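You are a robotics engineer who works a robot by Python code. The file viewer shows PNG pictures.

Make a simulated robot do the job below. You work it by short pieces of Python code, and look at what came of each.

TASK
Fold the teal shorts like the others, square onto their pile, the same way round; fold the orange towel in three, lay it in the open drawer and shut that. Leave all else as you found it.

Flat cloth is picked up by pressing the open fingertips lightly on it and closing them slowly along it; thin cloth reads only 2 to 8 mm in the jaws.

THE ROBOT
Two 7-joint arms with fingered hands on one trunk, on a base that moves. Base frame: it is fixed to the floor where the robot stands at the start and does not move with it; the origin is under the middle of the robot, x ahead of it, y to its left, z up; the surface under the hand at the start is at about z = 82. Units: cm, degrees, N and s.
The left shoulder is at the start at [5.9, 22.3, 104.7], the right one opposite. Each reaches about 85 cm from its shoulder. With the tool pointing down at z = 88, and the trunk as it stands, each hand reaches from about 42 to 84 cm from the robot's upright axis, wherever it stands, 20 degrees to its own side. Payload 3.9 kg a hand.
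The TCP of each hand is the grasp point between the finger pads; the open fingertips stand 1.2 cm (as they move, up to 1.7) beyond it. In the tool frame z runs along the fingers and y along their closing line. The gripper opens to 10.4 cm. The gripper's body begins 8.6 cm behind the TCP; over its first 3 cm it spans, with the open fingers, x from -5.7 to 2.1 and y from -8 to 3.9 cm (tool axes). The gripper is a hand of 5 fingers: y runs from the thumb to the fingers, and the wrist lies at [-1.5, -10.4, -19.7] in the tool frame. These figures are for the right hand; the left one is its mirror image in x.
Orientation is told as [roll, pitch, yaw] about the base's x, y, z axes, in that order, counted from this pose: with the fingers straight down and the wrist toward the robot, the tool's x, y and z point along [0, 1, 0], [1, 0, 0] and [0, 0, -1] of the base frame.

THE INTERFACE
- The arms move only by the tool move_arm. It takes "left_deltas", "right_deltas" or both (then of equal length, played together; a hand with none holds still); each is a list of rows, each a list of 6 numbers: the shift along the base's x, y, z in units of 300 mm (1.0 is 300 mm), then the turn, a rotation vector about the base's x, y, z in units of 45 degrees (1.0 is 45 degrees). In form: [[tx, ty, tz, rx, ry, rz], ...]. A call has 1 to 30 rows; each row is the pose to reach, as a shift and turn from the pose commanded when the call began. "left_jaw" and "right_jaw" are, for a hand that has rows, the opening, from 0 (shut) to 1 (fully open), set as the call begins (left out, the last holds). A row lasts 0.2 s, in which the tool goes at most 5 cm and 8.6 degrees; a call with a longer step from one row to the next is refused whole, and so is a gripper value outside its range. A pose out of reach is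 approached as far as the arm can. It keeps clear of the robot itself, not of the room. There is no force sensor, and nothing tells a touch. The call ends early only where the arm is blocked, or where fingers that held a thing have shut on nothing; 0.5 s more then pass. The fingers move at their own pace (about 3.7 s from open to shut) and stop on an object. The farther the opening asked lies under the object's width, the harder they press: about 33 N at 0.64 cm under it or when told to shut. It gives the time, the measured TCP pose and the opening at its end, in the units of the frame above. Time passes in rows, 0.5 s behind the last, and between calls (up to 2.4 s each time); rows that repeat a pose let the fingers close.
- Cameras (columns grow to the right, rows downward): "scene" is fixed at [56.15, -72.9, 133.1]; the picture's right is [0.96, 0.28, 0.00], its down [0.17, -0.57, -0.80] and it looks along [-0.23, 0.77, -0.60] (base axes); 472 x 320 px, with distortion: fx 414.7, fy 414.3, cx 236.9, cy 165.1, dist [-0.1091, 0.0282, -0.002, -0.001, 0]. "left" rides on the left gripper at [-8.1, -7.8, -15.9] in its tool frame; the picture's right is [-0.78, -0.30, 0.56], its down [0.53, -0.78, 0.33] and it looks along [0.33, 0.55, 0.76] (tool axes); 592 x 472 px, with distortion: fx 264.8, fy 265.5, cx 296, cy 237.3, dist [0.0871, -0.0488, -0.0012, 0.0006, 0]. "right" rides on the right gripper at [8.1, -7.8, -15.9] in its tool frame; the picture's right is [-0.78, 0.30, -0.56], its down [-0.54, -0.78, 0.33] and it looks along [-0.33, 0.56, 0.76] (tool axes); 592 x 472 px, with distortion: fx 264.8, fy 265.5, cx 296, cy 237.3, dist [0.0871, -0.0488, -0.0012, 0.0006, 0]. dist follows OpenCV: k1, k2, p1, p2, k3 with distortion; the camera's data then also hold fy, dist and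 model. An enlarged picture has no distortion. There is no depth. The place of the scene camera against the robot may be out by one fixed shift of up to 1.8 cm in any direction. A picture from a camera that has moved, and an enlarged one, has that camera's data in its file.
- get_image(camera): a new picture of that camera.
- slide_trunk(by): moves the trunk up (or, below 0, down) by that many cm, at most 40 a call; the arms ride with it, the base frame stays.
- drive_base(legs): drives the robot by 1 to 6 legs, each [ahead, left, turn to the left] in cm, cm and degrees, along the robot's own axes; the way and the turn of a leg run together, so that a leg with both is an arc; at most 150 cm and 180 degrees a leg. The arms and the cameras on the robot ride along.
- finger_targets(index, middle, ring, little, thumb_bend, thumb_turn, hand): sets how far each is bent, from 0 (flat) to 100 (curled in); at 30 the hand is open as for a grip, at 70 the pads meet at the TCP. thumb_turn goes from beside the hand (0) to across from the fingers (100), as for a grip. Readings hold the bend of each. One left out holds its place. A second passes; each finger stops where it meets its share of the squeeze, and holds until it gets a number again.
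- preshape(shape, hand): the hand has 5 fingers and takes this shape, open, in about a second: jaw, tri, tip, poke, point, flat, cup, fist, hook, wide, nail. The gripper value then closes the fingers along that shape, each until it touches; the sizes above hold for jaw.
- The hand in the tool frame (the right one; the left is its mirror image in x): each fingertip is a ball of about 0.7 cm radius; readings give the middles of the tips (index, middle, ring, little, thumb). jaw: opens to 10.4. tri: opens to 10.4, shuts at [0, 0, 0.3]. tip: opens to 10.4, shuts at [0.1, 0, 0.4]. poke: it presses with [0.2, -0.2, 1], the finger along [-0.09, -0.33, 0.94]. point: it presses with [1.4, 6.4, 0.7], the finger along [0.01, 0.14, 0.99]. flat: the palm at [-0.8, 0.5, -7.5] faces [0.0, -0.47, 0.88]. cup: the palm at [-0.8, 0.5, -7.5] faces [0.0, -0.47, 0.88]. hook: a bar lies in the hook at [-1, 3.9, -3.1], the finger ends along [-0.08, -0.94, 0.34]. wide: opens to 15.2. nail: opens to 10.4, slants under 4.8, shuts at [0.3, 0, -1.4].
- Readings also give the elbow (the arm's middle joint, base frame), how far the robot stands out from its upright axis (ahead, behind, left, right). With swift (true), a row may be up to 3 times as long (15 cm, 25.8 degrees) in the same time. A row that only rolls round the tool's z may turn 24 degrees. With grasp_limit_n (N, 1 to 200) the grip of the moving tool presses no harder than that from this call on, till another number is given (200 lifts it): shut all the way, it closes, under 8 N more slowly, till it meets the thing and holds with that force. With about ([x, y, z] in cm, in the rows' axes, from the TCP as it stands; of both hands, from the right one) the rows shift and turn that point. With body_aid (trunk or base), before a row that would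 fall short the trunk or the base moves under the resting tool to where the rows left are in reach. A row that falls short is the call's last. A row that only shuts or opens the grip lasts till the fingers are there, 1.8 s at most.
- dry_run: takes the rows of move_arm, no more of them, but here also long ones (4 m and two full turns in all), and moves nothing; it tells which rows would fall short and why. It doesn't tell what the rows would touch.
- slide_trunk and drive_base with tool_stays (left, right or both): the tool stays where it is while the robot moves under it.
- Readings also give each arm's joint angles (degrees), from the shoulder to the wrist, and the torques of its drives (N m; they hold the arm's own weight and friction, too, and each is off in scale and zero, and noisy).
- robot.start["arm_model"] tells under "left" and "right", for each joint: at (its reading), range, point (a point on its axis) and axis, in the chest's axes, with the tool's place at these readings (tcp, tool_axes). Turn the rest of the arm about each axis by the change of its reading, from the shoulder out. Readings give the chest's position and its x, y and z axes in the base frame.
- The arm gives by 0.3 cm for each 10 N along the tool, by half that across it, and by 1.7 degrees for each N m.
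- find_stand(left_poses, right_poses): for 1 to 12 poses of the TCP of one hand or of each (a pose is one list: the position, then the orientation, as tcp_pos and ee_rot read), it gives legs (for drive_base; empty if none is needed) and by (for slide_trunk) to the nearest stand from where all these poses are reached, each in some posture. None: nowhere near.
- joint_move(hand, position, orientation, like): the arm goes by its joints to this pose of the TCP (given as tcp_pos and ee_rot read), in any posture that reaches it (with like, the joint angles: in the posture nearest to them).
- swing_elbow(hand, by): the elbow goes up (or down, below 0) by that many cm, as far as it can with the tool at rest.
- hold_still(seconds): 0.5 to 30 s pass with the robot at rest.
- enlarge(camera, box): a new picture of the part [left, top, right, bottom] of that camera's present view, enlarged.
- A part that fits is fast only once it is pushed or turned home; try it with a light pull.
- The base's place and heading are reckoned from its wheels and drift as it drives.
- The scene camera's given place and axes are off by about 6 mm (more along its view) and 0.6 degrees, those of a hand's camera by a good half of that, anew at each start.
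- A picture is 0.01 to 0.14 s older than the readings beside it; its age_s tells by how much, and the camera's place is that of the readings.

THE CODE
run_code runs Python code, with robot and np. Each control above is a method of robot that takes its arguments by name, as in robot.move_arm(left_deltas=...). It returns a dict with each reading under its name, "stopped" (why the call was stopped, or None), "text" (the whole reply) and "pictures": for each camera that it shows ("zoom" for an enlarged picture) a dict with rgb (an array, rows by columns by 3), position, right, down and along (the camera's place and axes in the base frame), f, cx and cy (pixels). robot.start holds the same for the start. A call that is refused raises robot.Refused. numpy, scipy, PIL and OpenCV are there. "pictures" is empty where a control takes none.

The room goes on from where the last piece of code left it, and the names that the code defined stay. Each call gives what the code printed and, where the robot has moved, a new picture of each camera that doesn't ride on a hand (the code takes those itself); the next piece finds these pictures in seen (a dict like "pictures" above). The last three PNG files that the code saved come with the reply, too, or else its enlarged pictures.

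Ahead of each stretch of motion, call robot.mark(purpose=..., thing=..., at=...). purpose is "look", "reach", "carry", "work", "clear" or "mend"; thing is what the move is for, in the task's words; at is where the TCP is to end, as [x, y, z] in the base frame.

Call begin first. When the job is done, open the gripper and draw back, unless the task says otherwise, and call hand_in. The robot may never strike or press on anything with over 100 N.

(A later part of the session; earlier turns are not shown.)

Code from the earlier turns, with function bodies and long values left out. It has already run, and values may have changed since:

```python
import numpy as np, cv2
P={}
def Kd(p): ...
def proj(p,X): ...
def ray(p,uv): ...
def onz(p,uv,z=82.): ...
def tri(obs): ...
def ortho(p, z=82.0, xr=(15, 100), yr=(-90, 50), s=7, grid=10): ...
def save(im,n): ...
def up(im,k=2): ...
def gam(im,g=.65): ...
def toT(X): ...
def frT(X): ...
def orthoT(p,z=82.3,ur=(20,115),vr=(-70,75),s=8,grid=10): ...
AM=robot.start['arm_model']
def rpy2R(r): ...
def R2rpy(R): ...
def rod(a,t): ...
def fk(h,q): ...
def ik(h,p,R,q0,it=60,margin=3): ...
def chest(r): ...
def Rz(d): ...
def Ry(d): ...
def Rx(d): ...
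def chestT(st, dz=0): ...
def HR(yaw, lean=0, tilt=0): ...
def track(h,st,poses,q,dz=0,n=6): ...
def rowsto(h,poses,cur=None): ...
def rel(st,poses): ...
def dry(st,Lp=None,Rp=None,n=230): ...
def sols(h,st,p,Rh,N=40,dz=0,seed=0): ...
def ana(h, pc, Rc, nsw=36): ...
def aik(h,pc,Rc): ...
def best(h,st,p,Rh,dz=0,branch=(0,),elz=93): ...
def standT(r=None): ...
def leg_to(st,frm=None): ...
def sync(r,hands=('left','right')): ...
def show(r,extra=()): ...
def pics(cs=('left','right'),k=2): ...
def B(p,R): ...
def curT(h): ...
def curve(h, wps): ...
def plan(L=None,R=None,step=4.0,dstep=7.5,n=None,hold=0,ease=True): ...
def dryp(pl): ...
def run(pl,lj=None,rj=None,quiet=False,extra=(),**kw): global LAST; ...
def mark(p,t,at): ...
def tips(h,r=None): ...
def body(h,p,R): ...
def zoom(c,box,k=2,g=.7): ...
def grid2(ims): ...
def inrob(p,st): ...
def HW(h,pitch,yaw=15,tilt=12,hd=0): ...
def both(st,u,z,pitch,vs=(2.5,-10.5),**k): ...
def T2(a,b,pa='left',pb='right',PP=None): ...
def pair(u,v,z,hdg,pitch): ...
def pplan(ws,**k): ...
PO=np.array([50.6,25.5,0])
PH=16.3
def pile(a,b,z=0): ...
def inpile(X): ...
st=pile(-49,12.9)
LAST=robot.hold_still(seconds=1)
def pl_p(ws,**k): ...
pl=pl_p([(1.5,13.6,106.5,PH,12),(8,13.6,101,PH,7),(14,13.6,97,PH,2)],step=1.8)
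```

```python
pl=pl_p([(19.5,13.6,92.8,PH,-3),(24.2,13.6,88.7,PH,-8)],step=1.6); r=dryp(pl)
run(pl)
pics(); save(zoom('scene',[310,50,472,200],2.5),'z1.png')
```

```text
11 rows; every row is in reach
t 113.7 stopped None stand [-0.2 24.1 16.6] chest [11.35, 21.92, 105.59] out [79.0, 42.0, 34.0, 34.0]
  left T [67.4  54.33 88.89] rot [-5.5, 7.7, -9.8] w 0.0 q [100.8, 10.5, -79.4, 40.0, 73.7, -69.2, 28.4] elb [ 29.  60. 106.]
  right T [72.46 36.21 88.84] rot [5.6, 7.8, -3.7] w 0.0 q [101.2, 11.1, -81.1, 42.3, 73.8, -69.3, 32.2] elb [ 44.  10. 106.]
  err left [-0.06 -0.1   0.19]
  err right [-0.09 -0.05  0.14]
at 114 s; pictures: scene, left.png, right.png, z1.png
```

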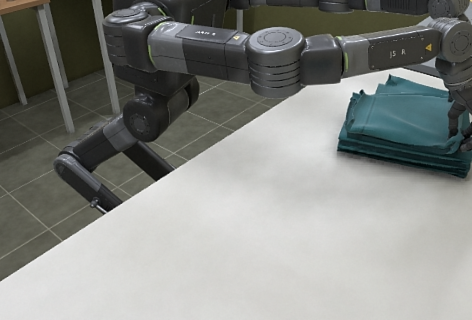

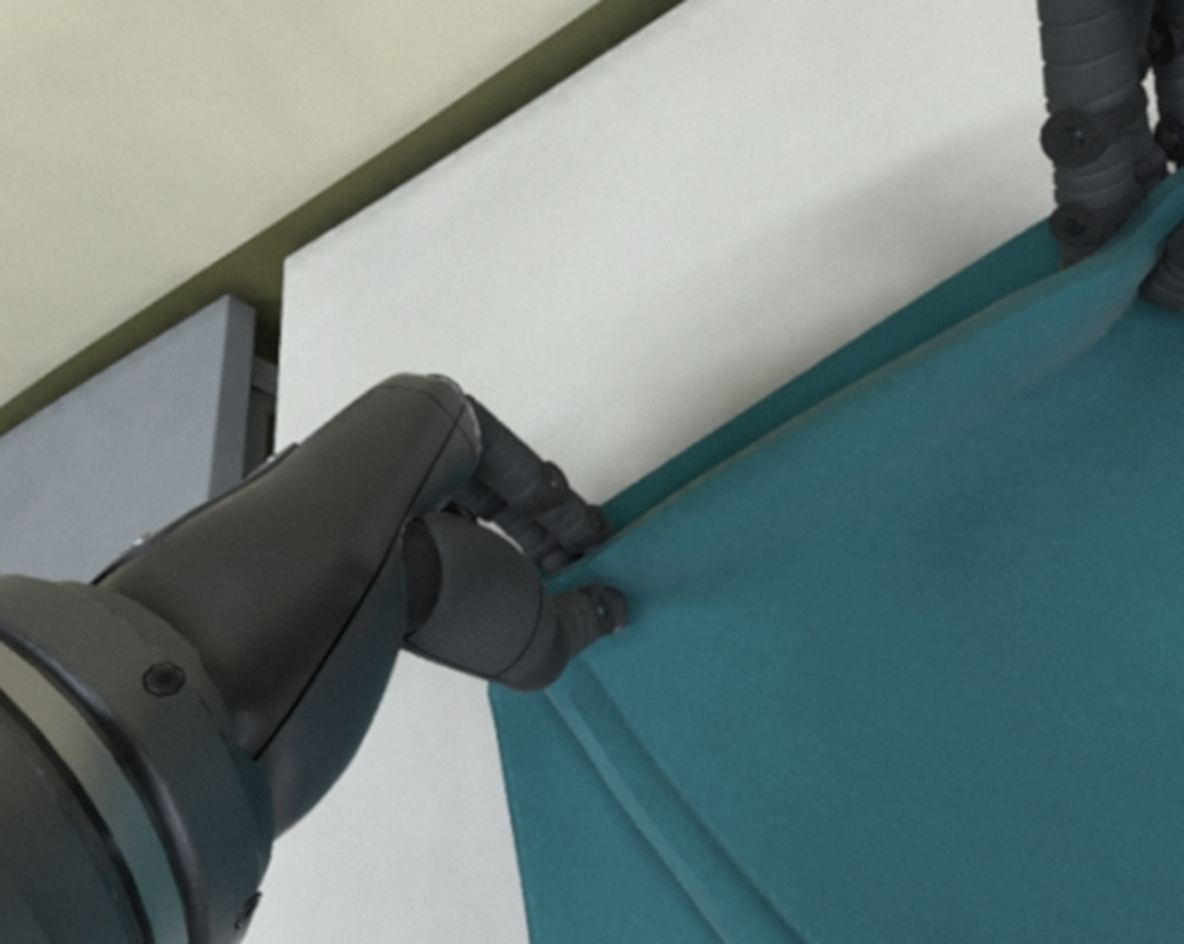

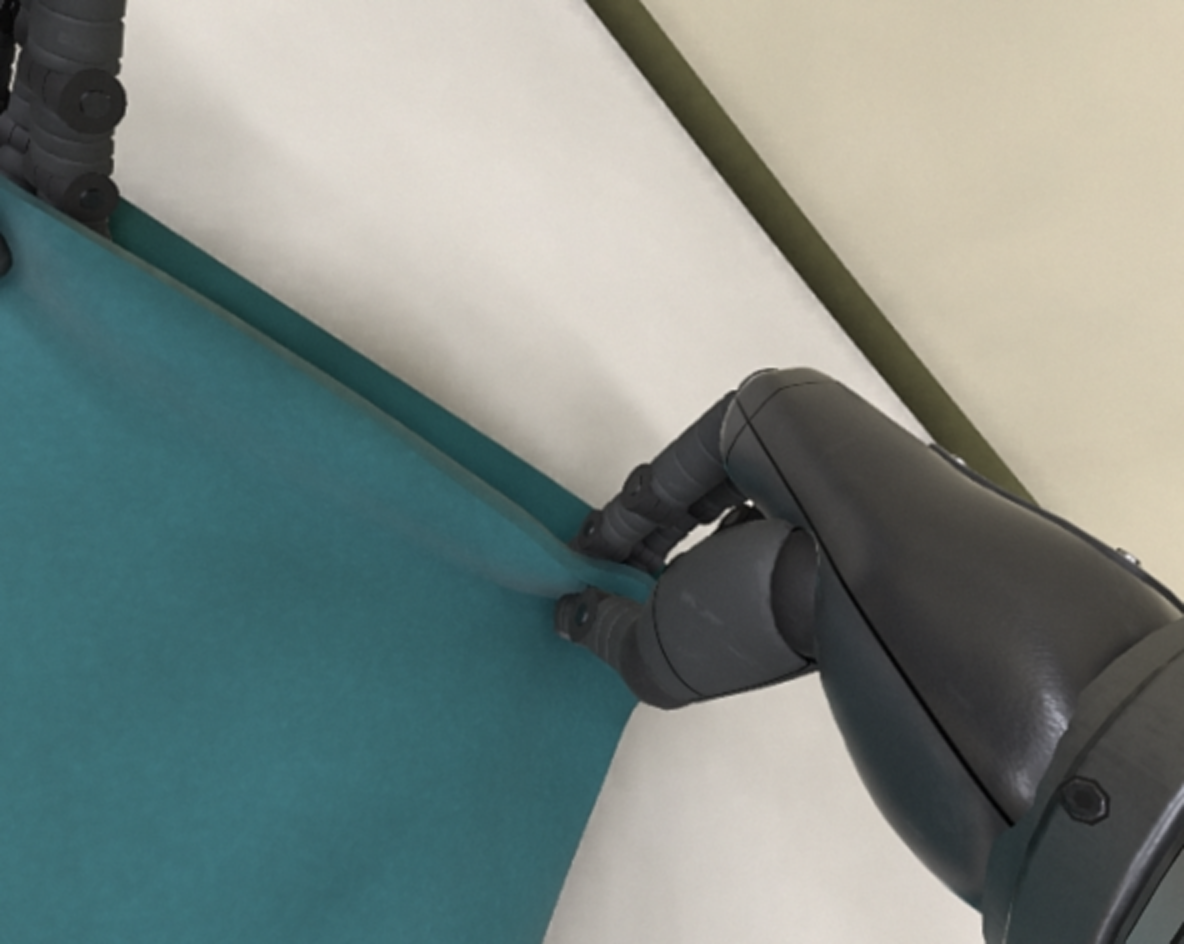

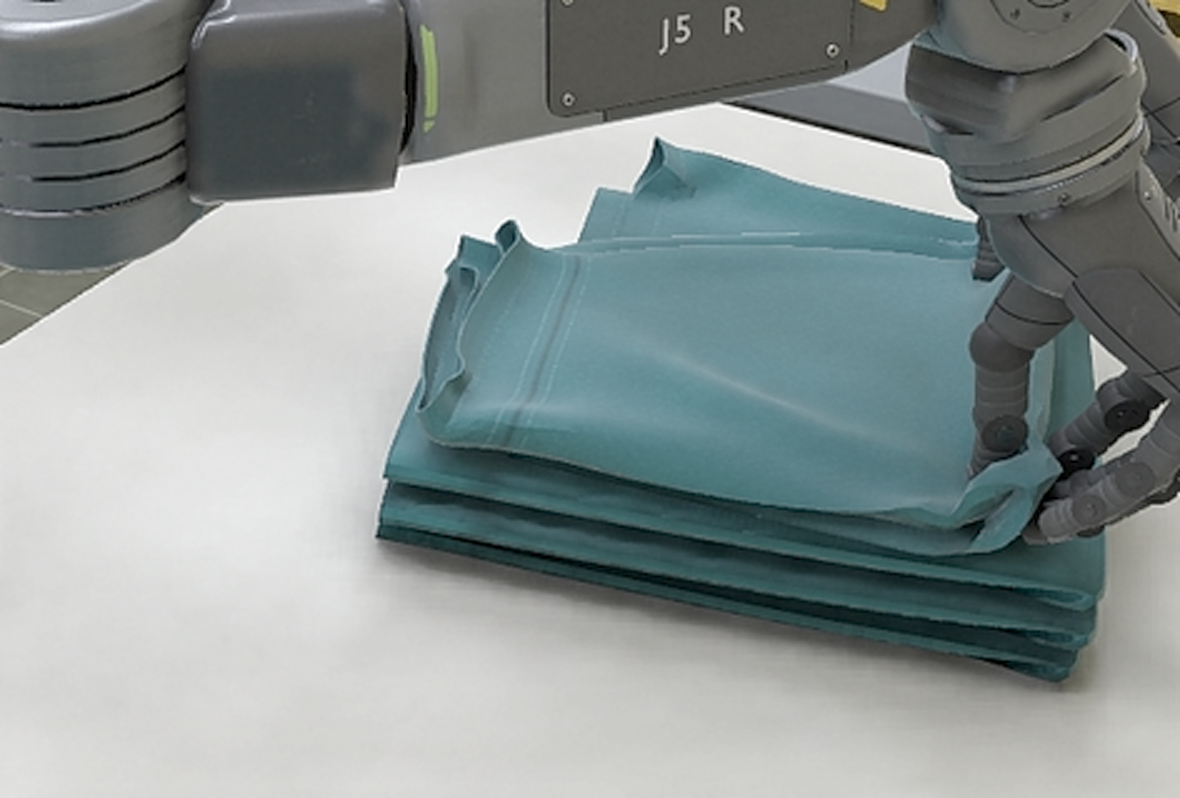

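```python
mark('clear','teal shorts',pile(26,13.6,90))
pl=pl_p([(25.5,13.6,89.5,PH,-3)],n=6,hold=2,ease=False); r=dryp(pl)
run(pl,lj=.45,rj=.45)
for h in AM: print(h,inpile(tips(h)).round(2).tolist())
pics(); save(zoom('scene',[310,50,472,200],2.5),'z1.png')
```

```text
8 rows; every row is in reach
t 116.2 stopped None stand [-0.2 24.1 16.6] chest [11.49, 21.92, 105.57] out [81.0, 42.0, 34.0, 35.0]
  left T [68.7  54.74 89.52] rot [-5.2, 2.7, -9.9] w 4.68 q [100.6, 12.1, -79.7, 43.5, 70.7, -65.2, 30.8] elb [ 29.  61. 106.]
  right T [73.8  36.54 89.5 ] rot [5.3, 2.9, -3.7] w 4.76 q [101.2, 12.5, -81.4, 45.2, 70.7, -65.5, 34.4] elb [ 44.   9. 106.]
  err left [-0.02 -0.05  0.02]
  err right [-0.   -0.09  0.  ]
left [[28.59, 22.18, 89.06], [28.73, 23.86, 88.87], [28.84, 25.62, 89.2], [29.14, 27.13, 90.2], [22.36, 23.17, 89.41]]
right [[28.38, 4.85, 88.99], [28.4, 3.19, 88.84], [28.56, 1.44, 89.07], [28.95, -0.2, 90.24], [22.2, 3.87, 89.38]]
at 116 s; pictures: scene, left.png, right.png, z1.png
```

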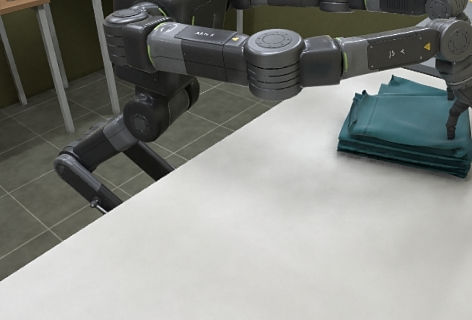

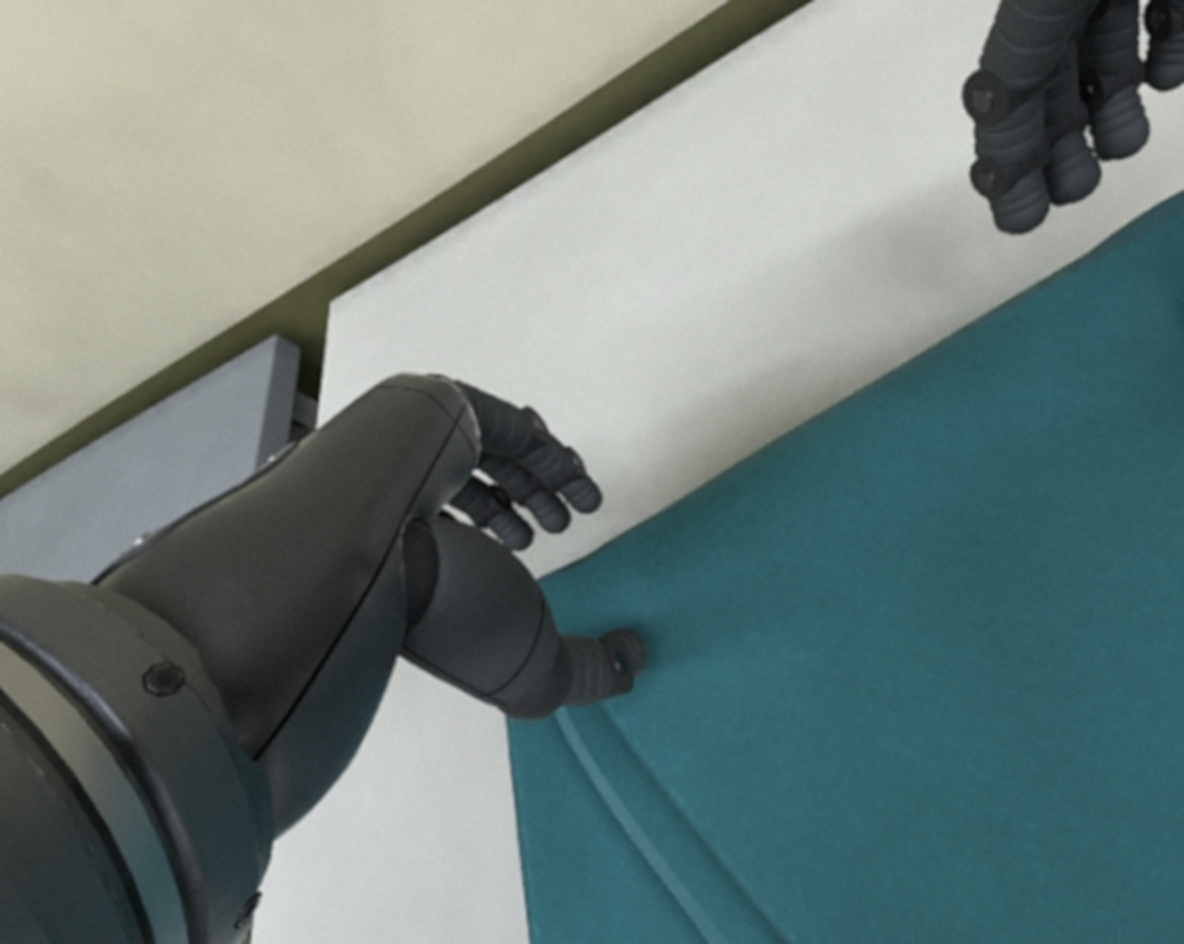

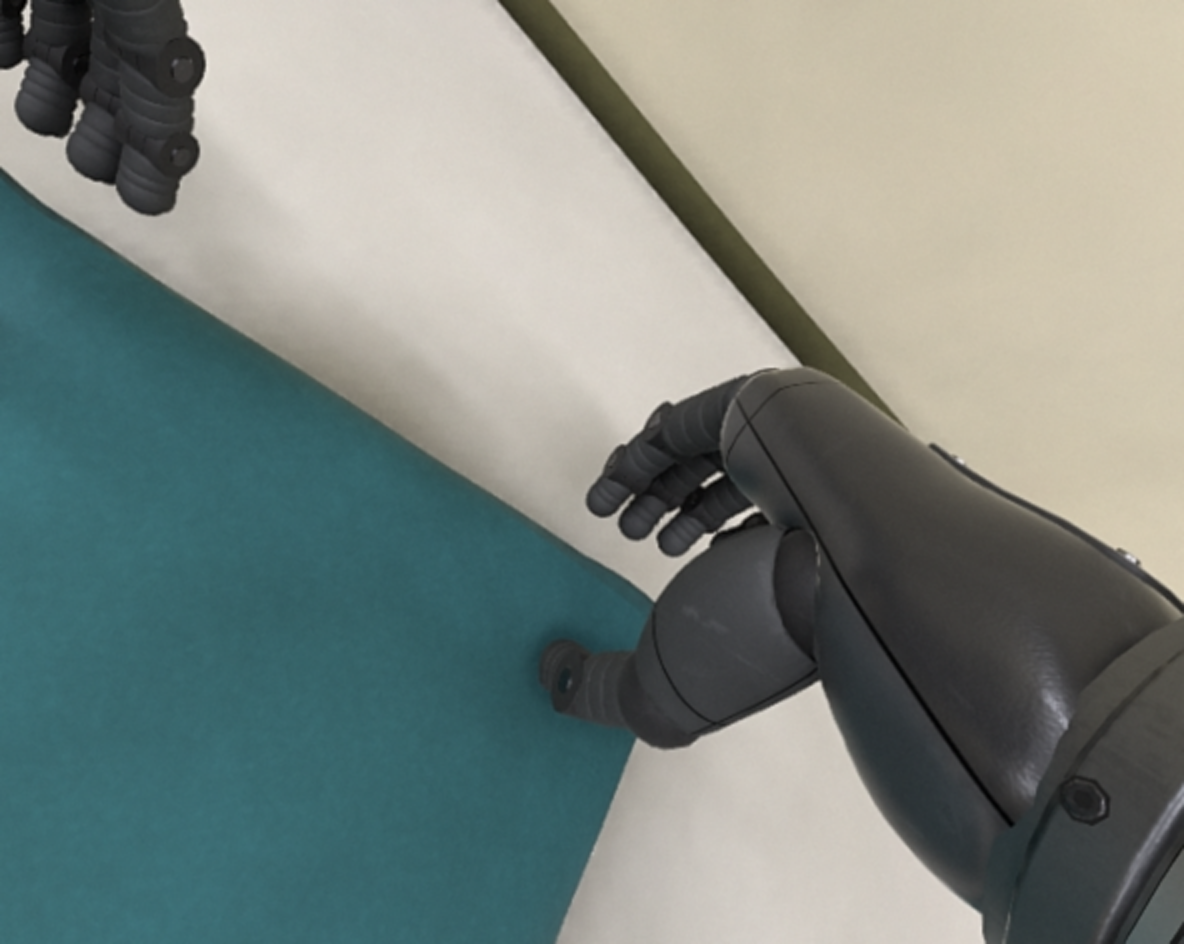

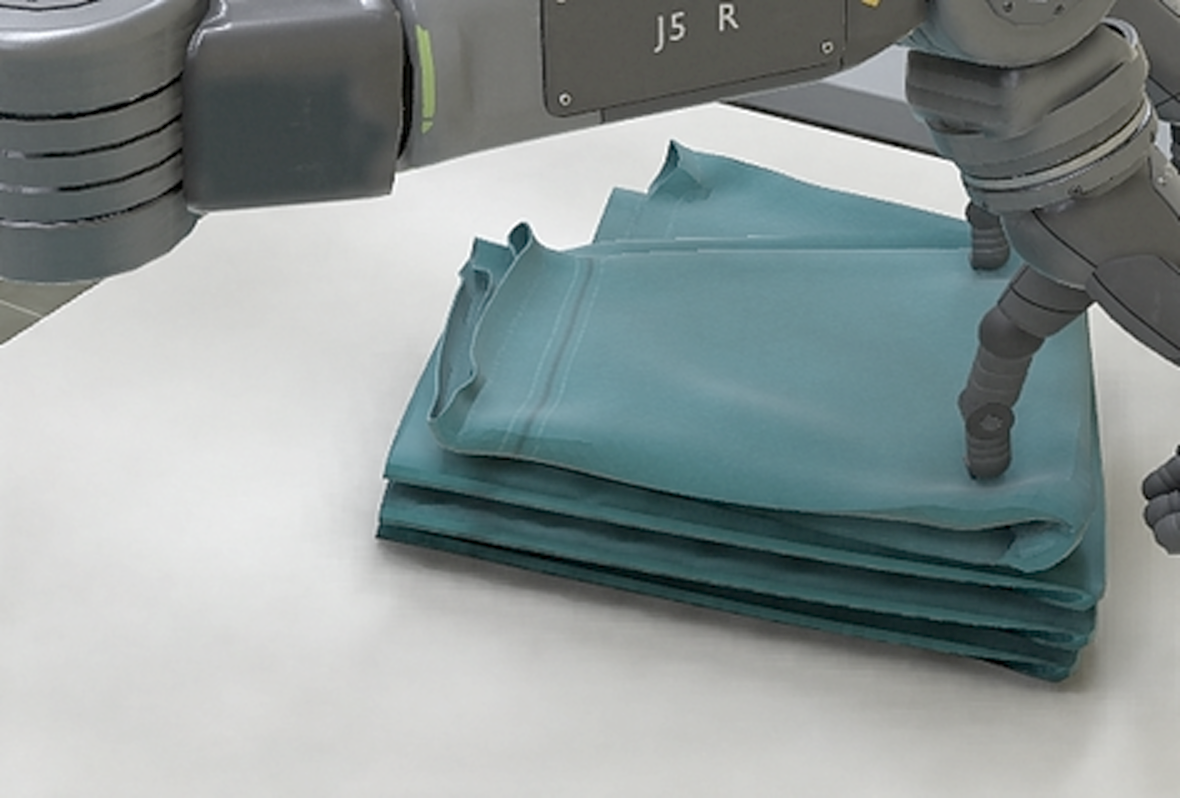

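```python
mark('clear','teal shorts',pile(2,11,97))
LW=(pile(2,16.5,97),HW('left',8,12,10,hd=PH)); RW=(pile(2,3.5,97),HW('right',8,12,10,hd=PH))
pl=plan(L=[(pile(24.5,22.5,94.5),HW('left',2,5,6,hd=PH)),LW],R=[(pile(24.5,4.2,94.5),HW('right',2,5,6,hd=PH)),RW],step=3.5); r=dryp(pl)
run(pl,lj=.12,rj=.12)
pics(); save(zoom('scene',[310,50,472,200],2.5),'z1.png')
def orthoP(p,z,ar=(-8,34),br=(-8,36),s=16):
    q=dict(p); q['position']=inpile(toT(p['position']))
    for k in('right','down','along'): q[k]=toT(p[k])@Rz(PH)
    return gam(ortho(q,z,ar,br,s,5),.8)
save(np.hstack([orthoP(P['left'],88),orthoP(P['right'],88)]),'z2.png')
```

```text
11 rows; every row is in reach
t 119.0 stopped None stand [-0.2 24.1 16.6] chest [11.31, 21.91, 105.57] out [56.0, 42.0, 46.0, 52.0]
  left T [47.76 41.83 97.07] rot [-7.9, -9.9, -18.3] w 1.12 q [105.8, 35.3, -78.4, 118.2, 59.4, -78.8, 74.3] elb [ 21.  72. 108.]
  right T [51.48 29.28 96.97] rot [8.0, -10.0, 5.4] w 1.2 q [106.3, 47.1, -78.8, 122.1, 62.6, -74.4, 69.1] elb [ 41. -11. 108.]
  err left [-0.13 -0.07  0.07]
  err right [-0.06 -0.14 -0.03]
at 119 s; pictures: scene, right.png, z1.png, z2.png
```

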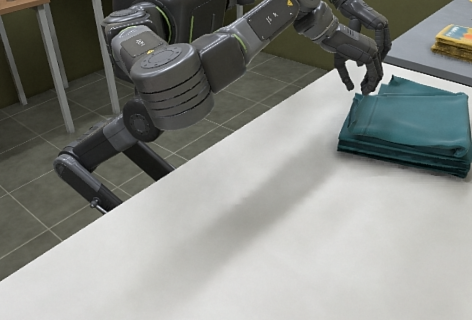

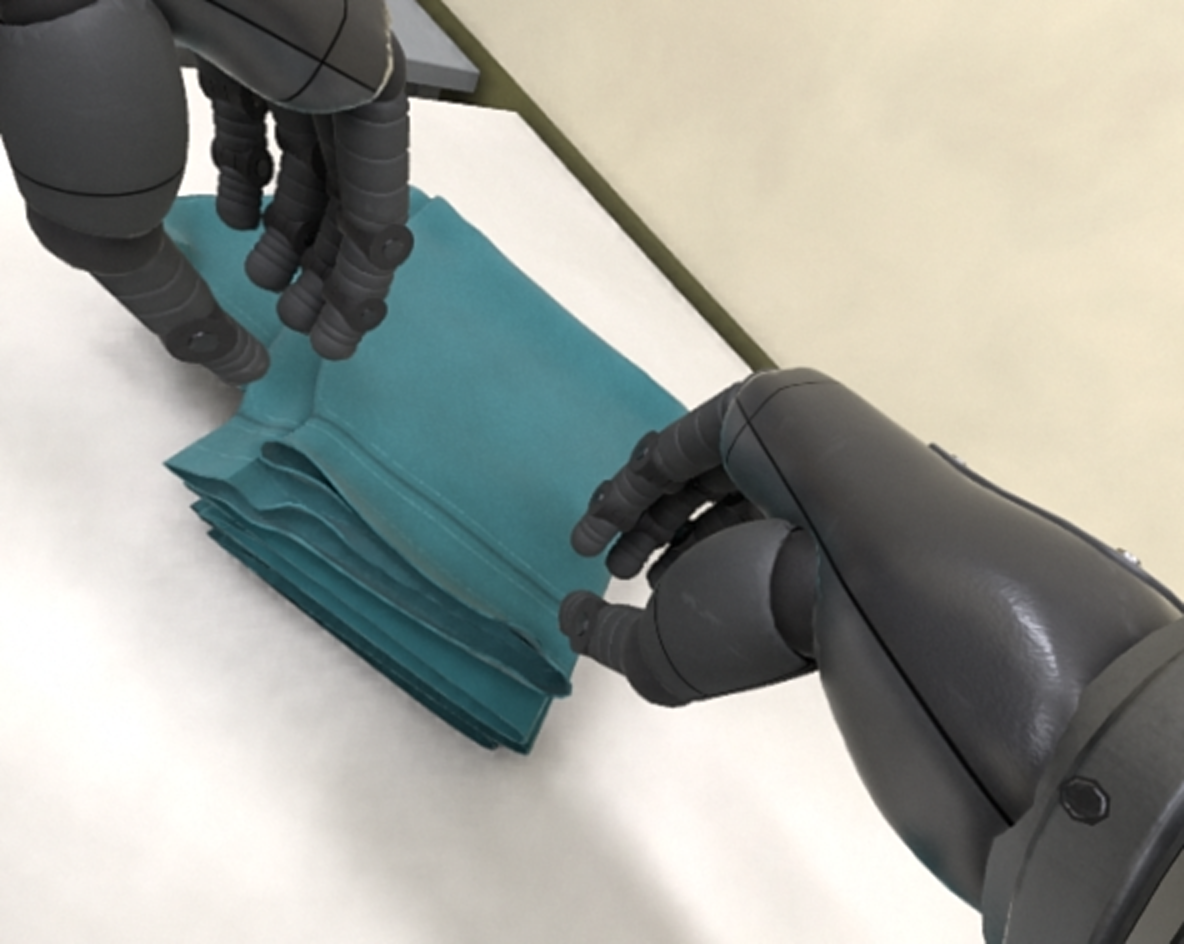

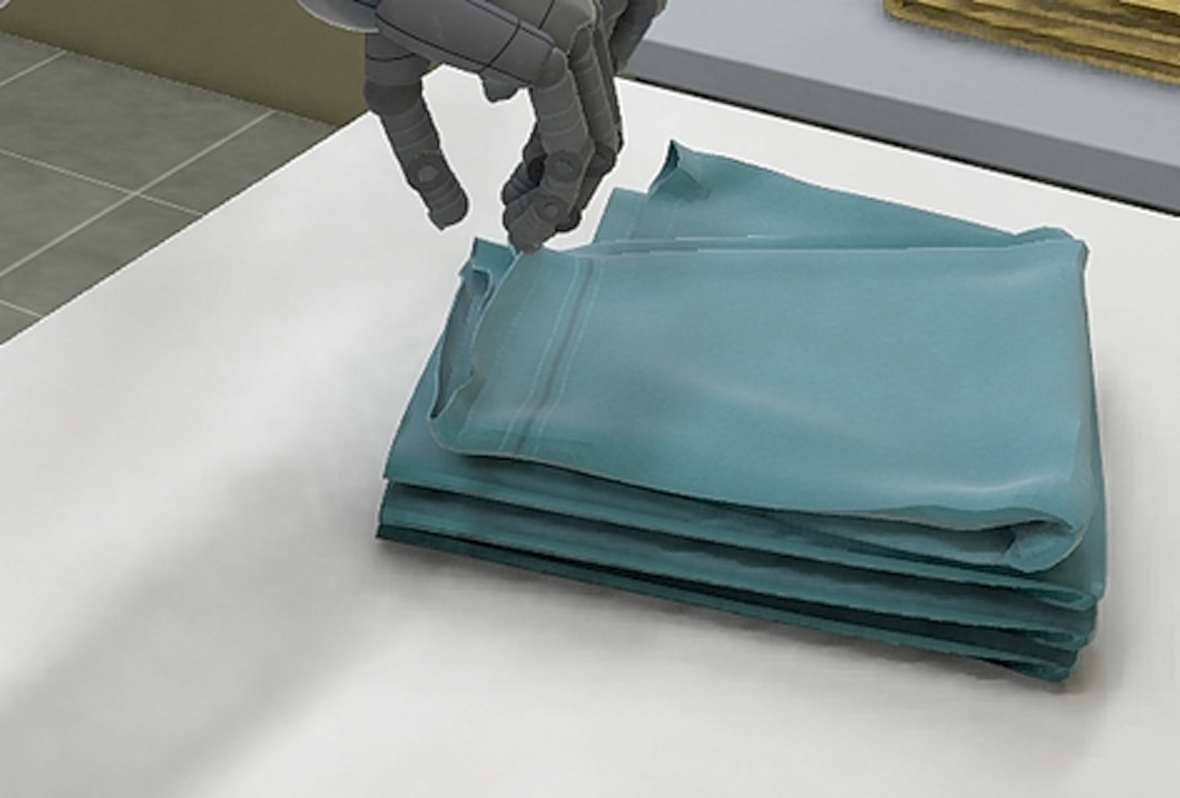

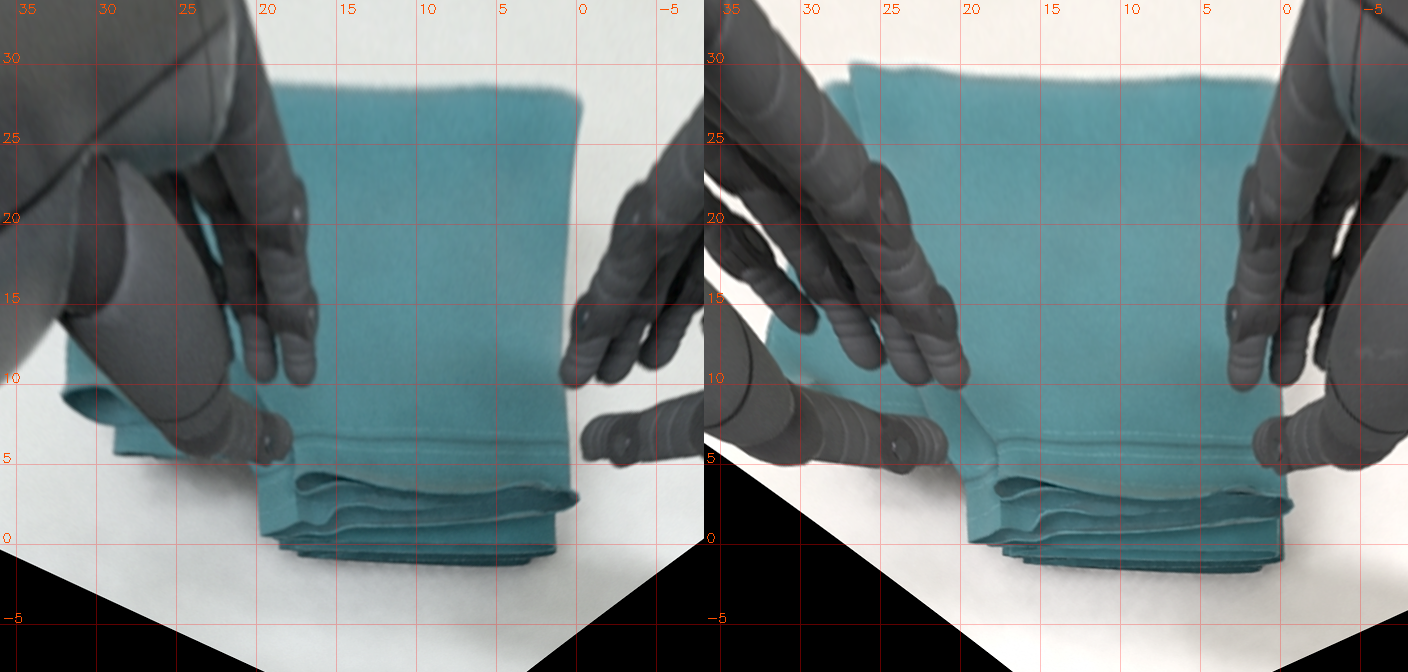

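```python
mark('work','teal shorts',pile(1.8,9.5,88.3))
HLs=HW('left',2,14,10,hd=PH); HRs=HW('right',2,14,10,hd=PH)
ws=[(7,90.5),(5.5,88.8),(1.8,88.3)]
pl=plan(L=[(pile(a,15.3,z),HLs) for a,z in ws],R=[(pile(a,3.3,z),HRs) for a,z in ws],step=1.8,hold=1); r=dryp(pl)
run(pl)
mark('clear','teal shorts',pile(-6,10,100))
pl=plan(L=[(pile(1,15.5,91.5),HLs),(pile(-4,24,100),HW('left',5,3,3,hd=PH))],R=[(pile(1,3.2,91.5),HRs),(pile(-4,0,100),HW('right',5,3,3,hd=PH))],step=3.5); r=dryp(pl)
run(pl,lj=.35,rj=.35)
pics(); save(zoom('scene',[310,50,472,200],2.5),'z1.png')
save(np.hstack([orthoP(P['left'],88),orthoP(P['right'],88)]),'z2.png')
```

```text
12 rows; every row is in reach
t 121.8 stopped None stand [-0.2 24.1 16.6] chest [11.29, 21.9, 105.64] out [56.0, 42.0, 46.0, 52.0]
  left T [47.96 40.61 88.51] rot [-9.2, -4.8, -20.1] w 1.17 q [97.6, 34.3, -84.0, 116.6, 53.9, -72.5, 75.0] elb [ 21.  71. 104.]
  right T [51.47 29.1  88.54] rot [9.0, -4.8, 7.4] w 1.25 q [96.9, 48.1, -82.9, 121.0, 57.5, -67.9, 67.4] elb [ 41. -11. 104.]
  err left [-0.07 -0.08  0.21]
  err right [ 0.07 -0.08  0.24]
7 rows; every row is in reach
t 124.4 stopped None stand [-0.2 24.1 16.6] chest [11.3, 21.92, 105.52] out [51.0, 42.0, 50.0, 52.0]
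  left T [ 39.89  47.33 100.05] rot [-2.6, -5.2, -9.2] w 3.67 q [113.9, 43.1, -75.4, 127.8, 71.6, -93.9, 79.9] elb [ 16.  74. 112.]
  right T [ 46.75  24.29 100.04] rot [3.0, -5.2, -3.5] w 3.72 q [114.6, 47.9, -75.9, 129.2, 72.5, -92.1, 78.1] elb [ 40. -11. 111.]
  err left [-0.14 -0.08  0.05]
  err right [-0.01 -0.09  0.04]
at 124 s; pictures: scene, right.png, z1.png, z2.png
```

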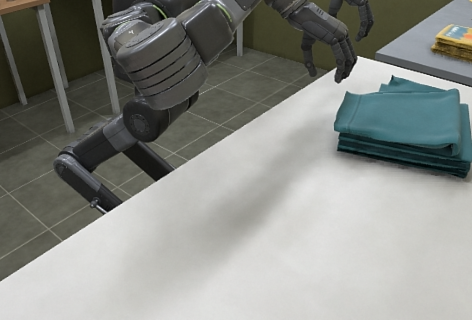

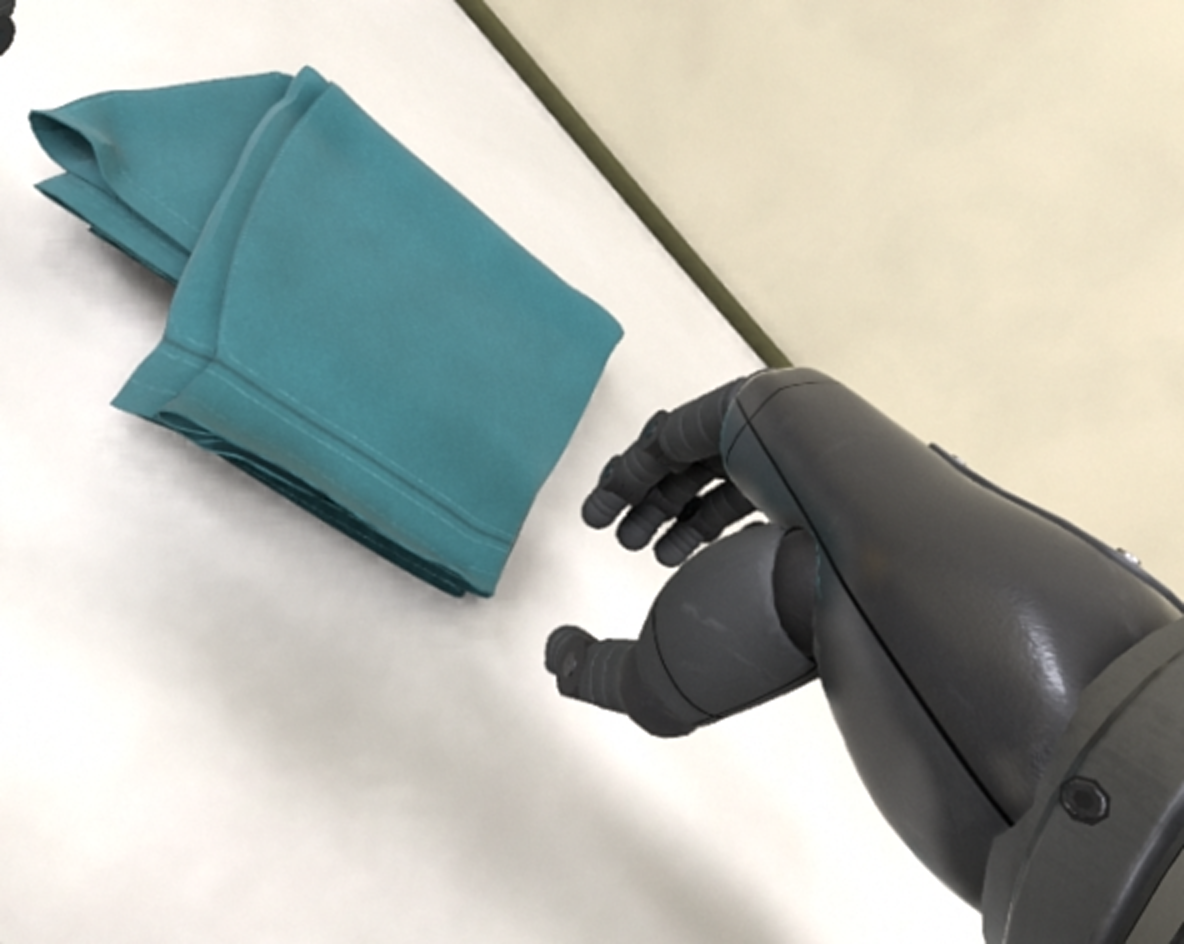

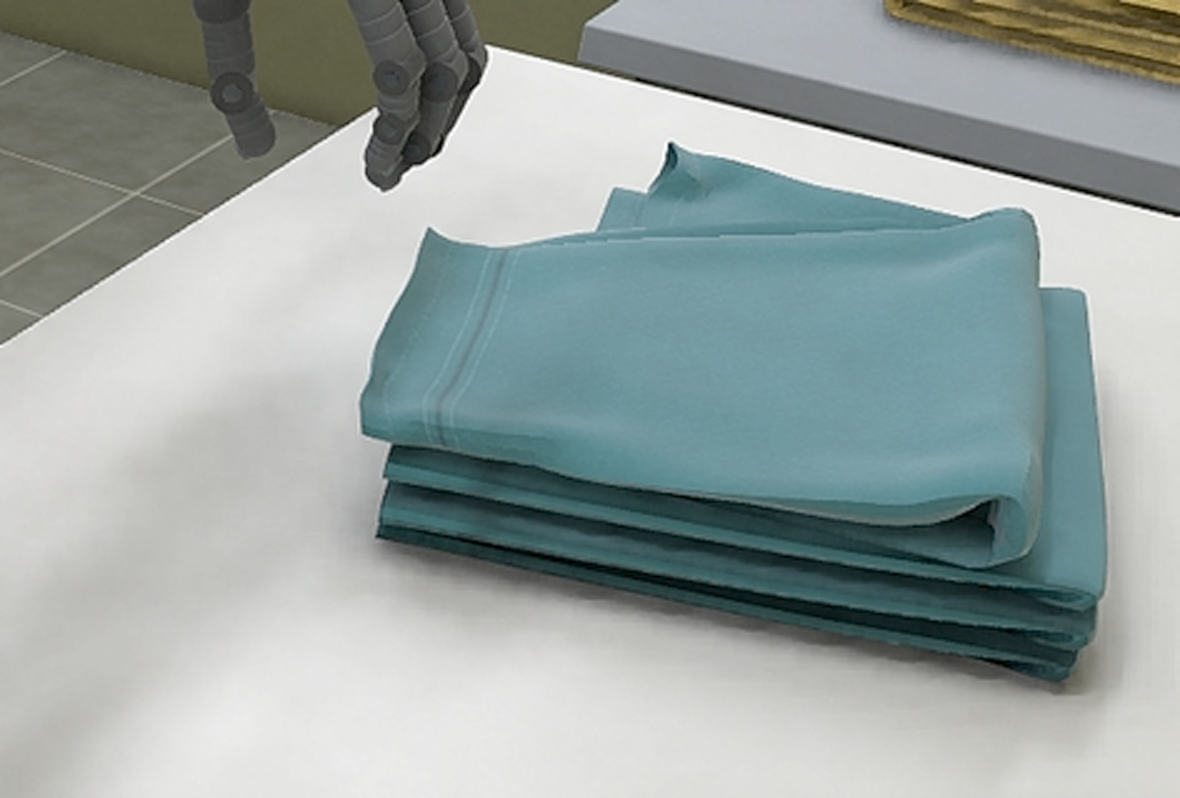

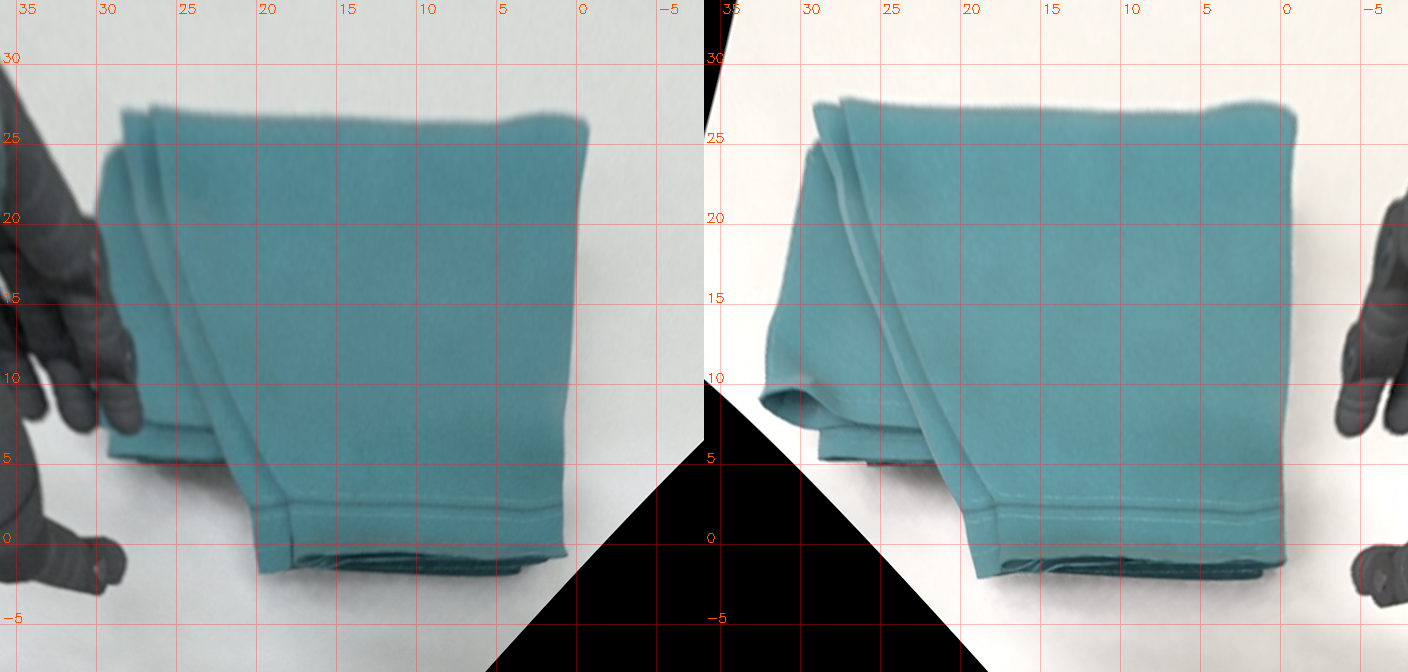

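```python
P14=dict(P)
Zs=robot.enlarge(camera='scene',box=[310,50,472,200])['pictures']['zoom']
def sp(uv,z): return inpile(toT(onz(Zs,[np.array(uv)/2.5],z)[0])).round(1).tolist()
print('pile nearR',sp((386,470),86.0),'pile farR',sp((1103,588),86.7),'pile farL',sp((1085,290),86.7))
for z in (87.5,88,88.5): print(z,'waist R',sp((362,433),z),'waist L',sp((430,229),z+1),'fold R',sp((1036,530),z+.7),'fold L',sp((1038,240),z+1))
for k,(a,b) in {'waistR':((362,433),(494,596)),'waistL':((430,229),(160,411)),'hem':((612,188),(35,185))}.items():
    X,e=tri([(Zs,np.array(a)/2.5),(P['right'],np.array(b)/2-.25)]); print(k,inpile(toT(X)).round(1),e)
```

```text
pile nearR [-0.3, -0.7, 86.0] pile farR [26.2, 0.4, 86.7] pile farL [26.5, 26.1, 86.7]
87.5 waist R [-1.5, -0.7, 87.5] waist L [-2.2, 16.8, 88.5] fold R [23.5, 1.1, 88.2] fold L [24.0, 26.6, 88.5]
88 waist R [-1.4, -1.5, 88.0] waist L [-2.1, 15.8, 89.0] fold R [23.3, 0.2, 88.7] fold L [23.8, 25.5, 89.0]
88.5 waist R [-1.3, -2.4, 88.5] waist L [-2.0, 14.7, 89.5] fold R [23.1, -0.7, 89.2] fold L [23.6, 24.3, 89.5]
waistR [-1.2 -0.6 87.6] [0.33, 0.33]
waistL [-1.9 17.  88.6] [0.35, 0.35]
hem [ 5.3 29.1 87.1] [0.59, 0.59]
at 124 s; pictures: 203_zoom.png
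```

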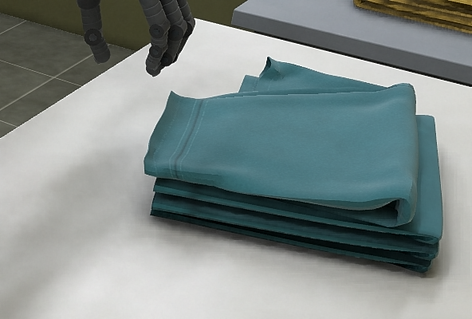

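```python
mark('mend','teal shorts',pile(17.8,12,88.9))
HLs=HW('left',0,10,8,hd=PH); HRs=HW('right',0,10,8,hd=PH)
ws=[(12,94),(15.3,88.8)]
pl=plan(L=[(pile(a,19,z),HLs) for a,z in ws],R=[(pile(a,4.8,z),HRs) for a,z in ws],step=3); r=dryp(pl)
run(pl)
if all(LAST[h+'_tcp_pos'][2]-88.8<.7 for h in AM):
    pl=plan(L=[(pile(17.7,19,88.8),HLs)],R=[(pile(17.7,4.8,88.8),HRs)],n=4,hold=1); run(pl,quiet=True)
    mark('clear','teal shorts',pile(0,12,101))
    pl=plan(L=[(pile(17,19.3,94),HLs),(pile(0,24,101),HW('left',5,3,3,hd=PH))],R=[(pile(17,4.5,94),HRs),(pile(0,0,101),HW('right',5,3,3,hd=PH))],step=3.5); run(pl)
pics(); Zs=robot.enlarge(camera='scene',box=[310,50,472,200])['pictures']['zoom']; save(gam(up(Zs['rgb'],2.5),.7),'z1.png')
save(np.hstack([orthoP(P['left'],88),orthoP(P['right'],88)]),'z2.png')
```

```text
11 rows; every row is in reach
t 127.1 stopped None stand [-0.2 24.1 16.6] chest [11.35, 21.93, 105.49] out [71.0, 42.0, 43.0, 45.0]
  left T [59.73 47.9  88.97] rot [-7.7, -1.5, -16.2] w 3.67 q [98.8, 27.6, -82.6, 84.7, 63.9, -65.8, 53.1] elb [ 24.  69. 105.]
  right T [63.82 34.36 88.94] rot [8.0, -1.3, 3.3] w 3.72 q [99.6, 31.6, -83.8, 86.2, 65.7, -64.4, 52.2] elb [ 44.  -2. 105.]
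  err left [-0.22 -0.13  0.17]
  err right [-0.11 -0.04  0.14]
t 131.2 stopped None stand [-0.2 24.1 16.6] chest [11.27, 21.93, 105.58] out [55.0, 42.0, 50.0, 52.0]
  left T [ 43.75  48.48 101.07] rot [-2.8, -5.1, -9.5] w 3.38 q [113.9, 41.6, -76.7, 119.3, 70.5, -90.4, 73.5] elb [ 17.  74. 112.]
  right T [ 50.57  25.35 101.06] rot [3.0, -5.4, -3.3] w 3.64 q [114.9, 46.2, -77.7, 121.0, 71.4, -88.8, 72.1] elb [ 41. -10. 112.]
  err left [-0.11 -0.06  0.07]
  err right [-0.03 -0.15  0.06]
at 131 s; pictures: scene, right.png, z1.png, z2.png
```

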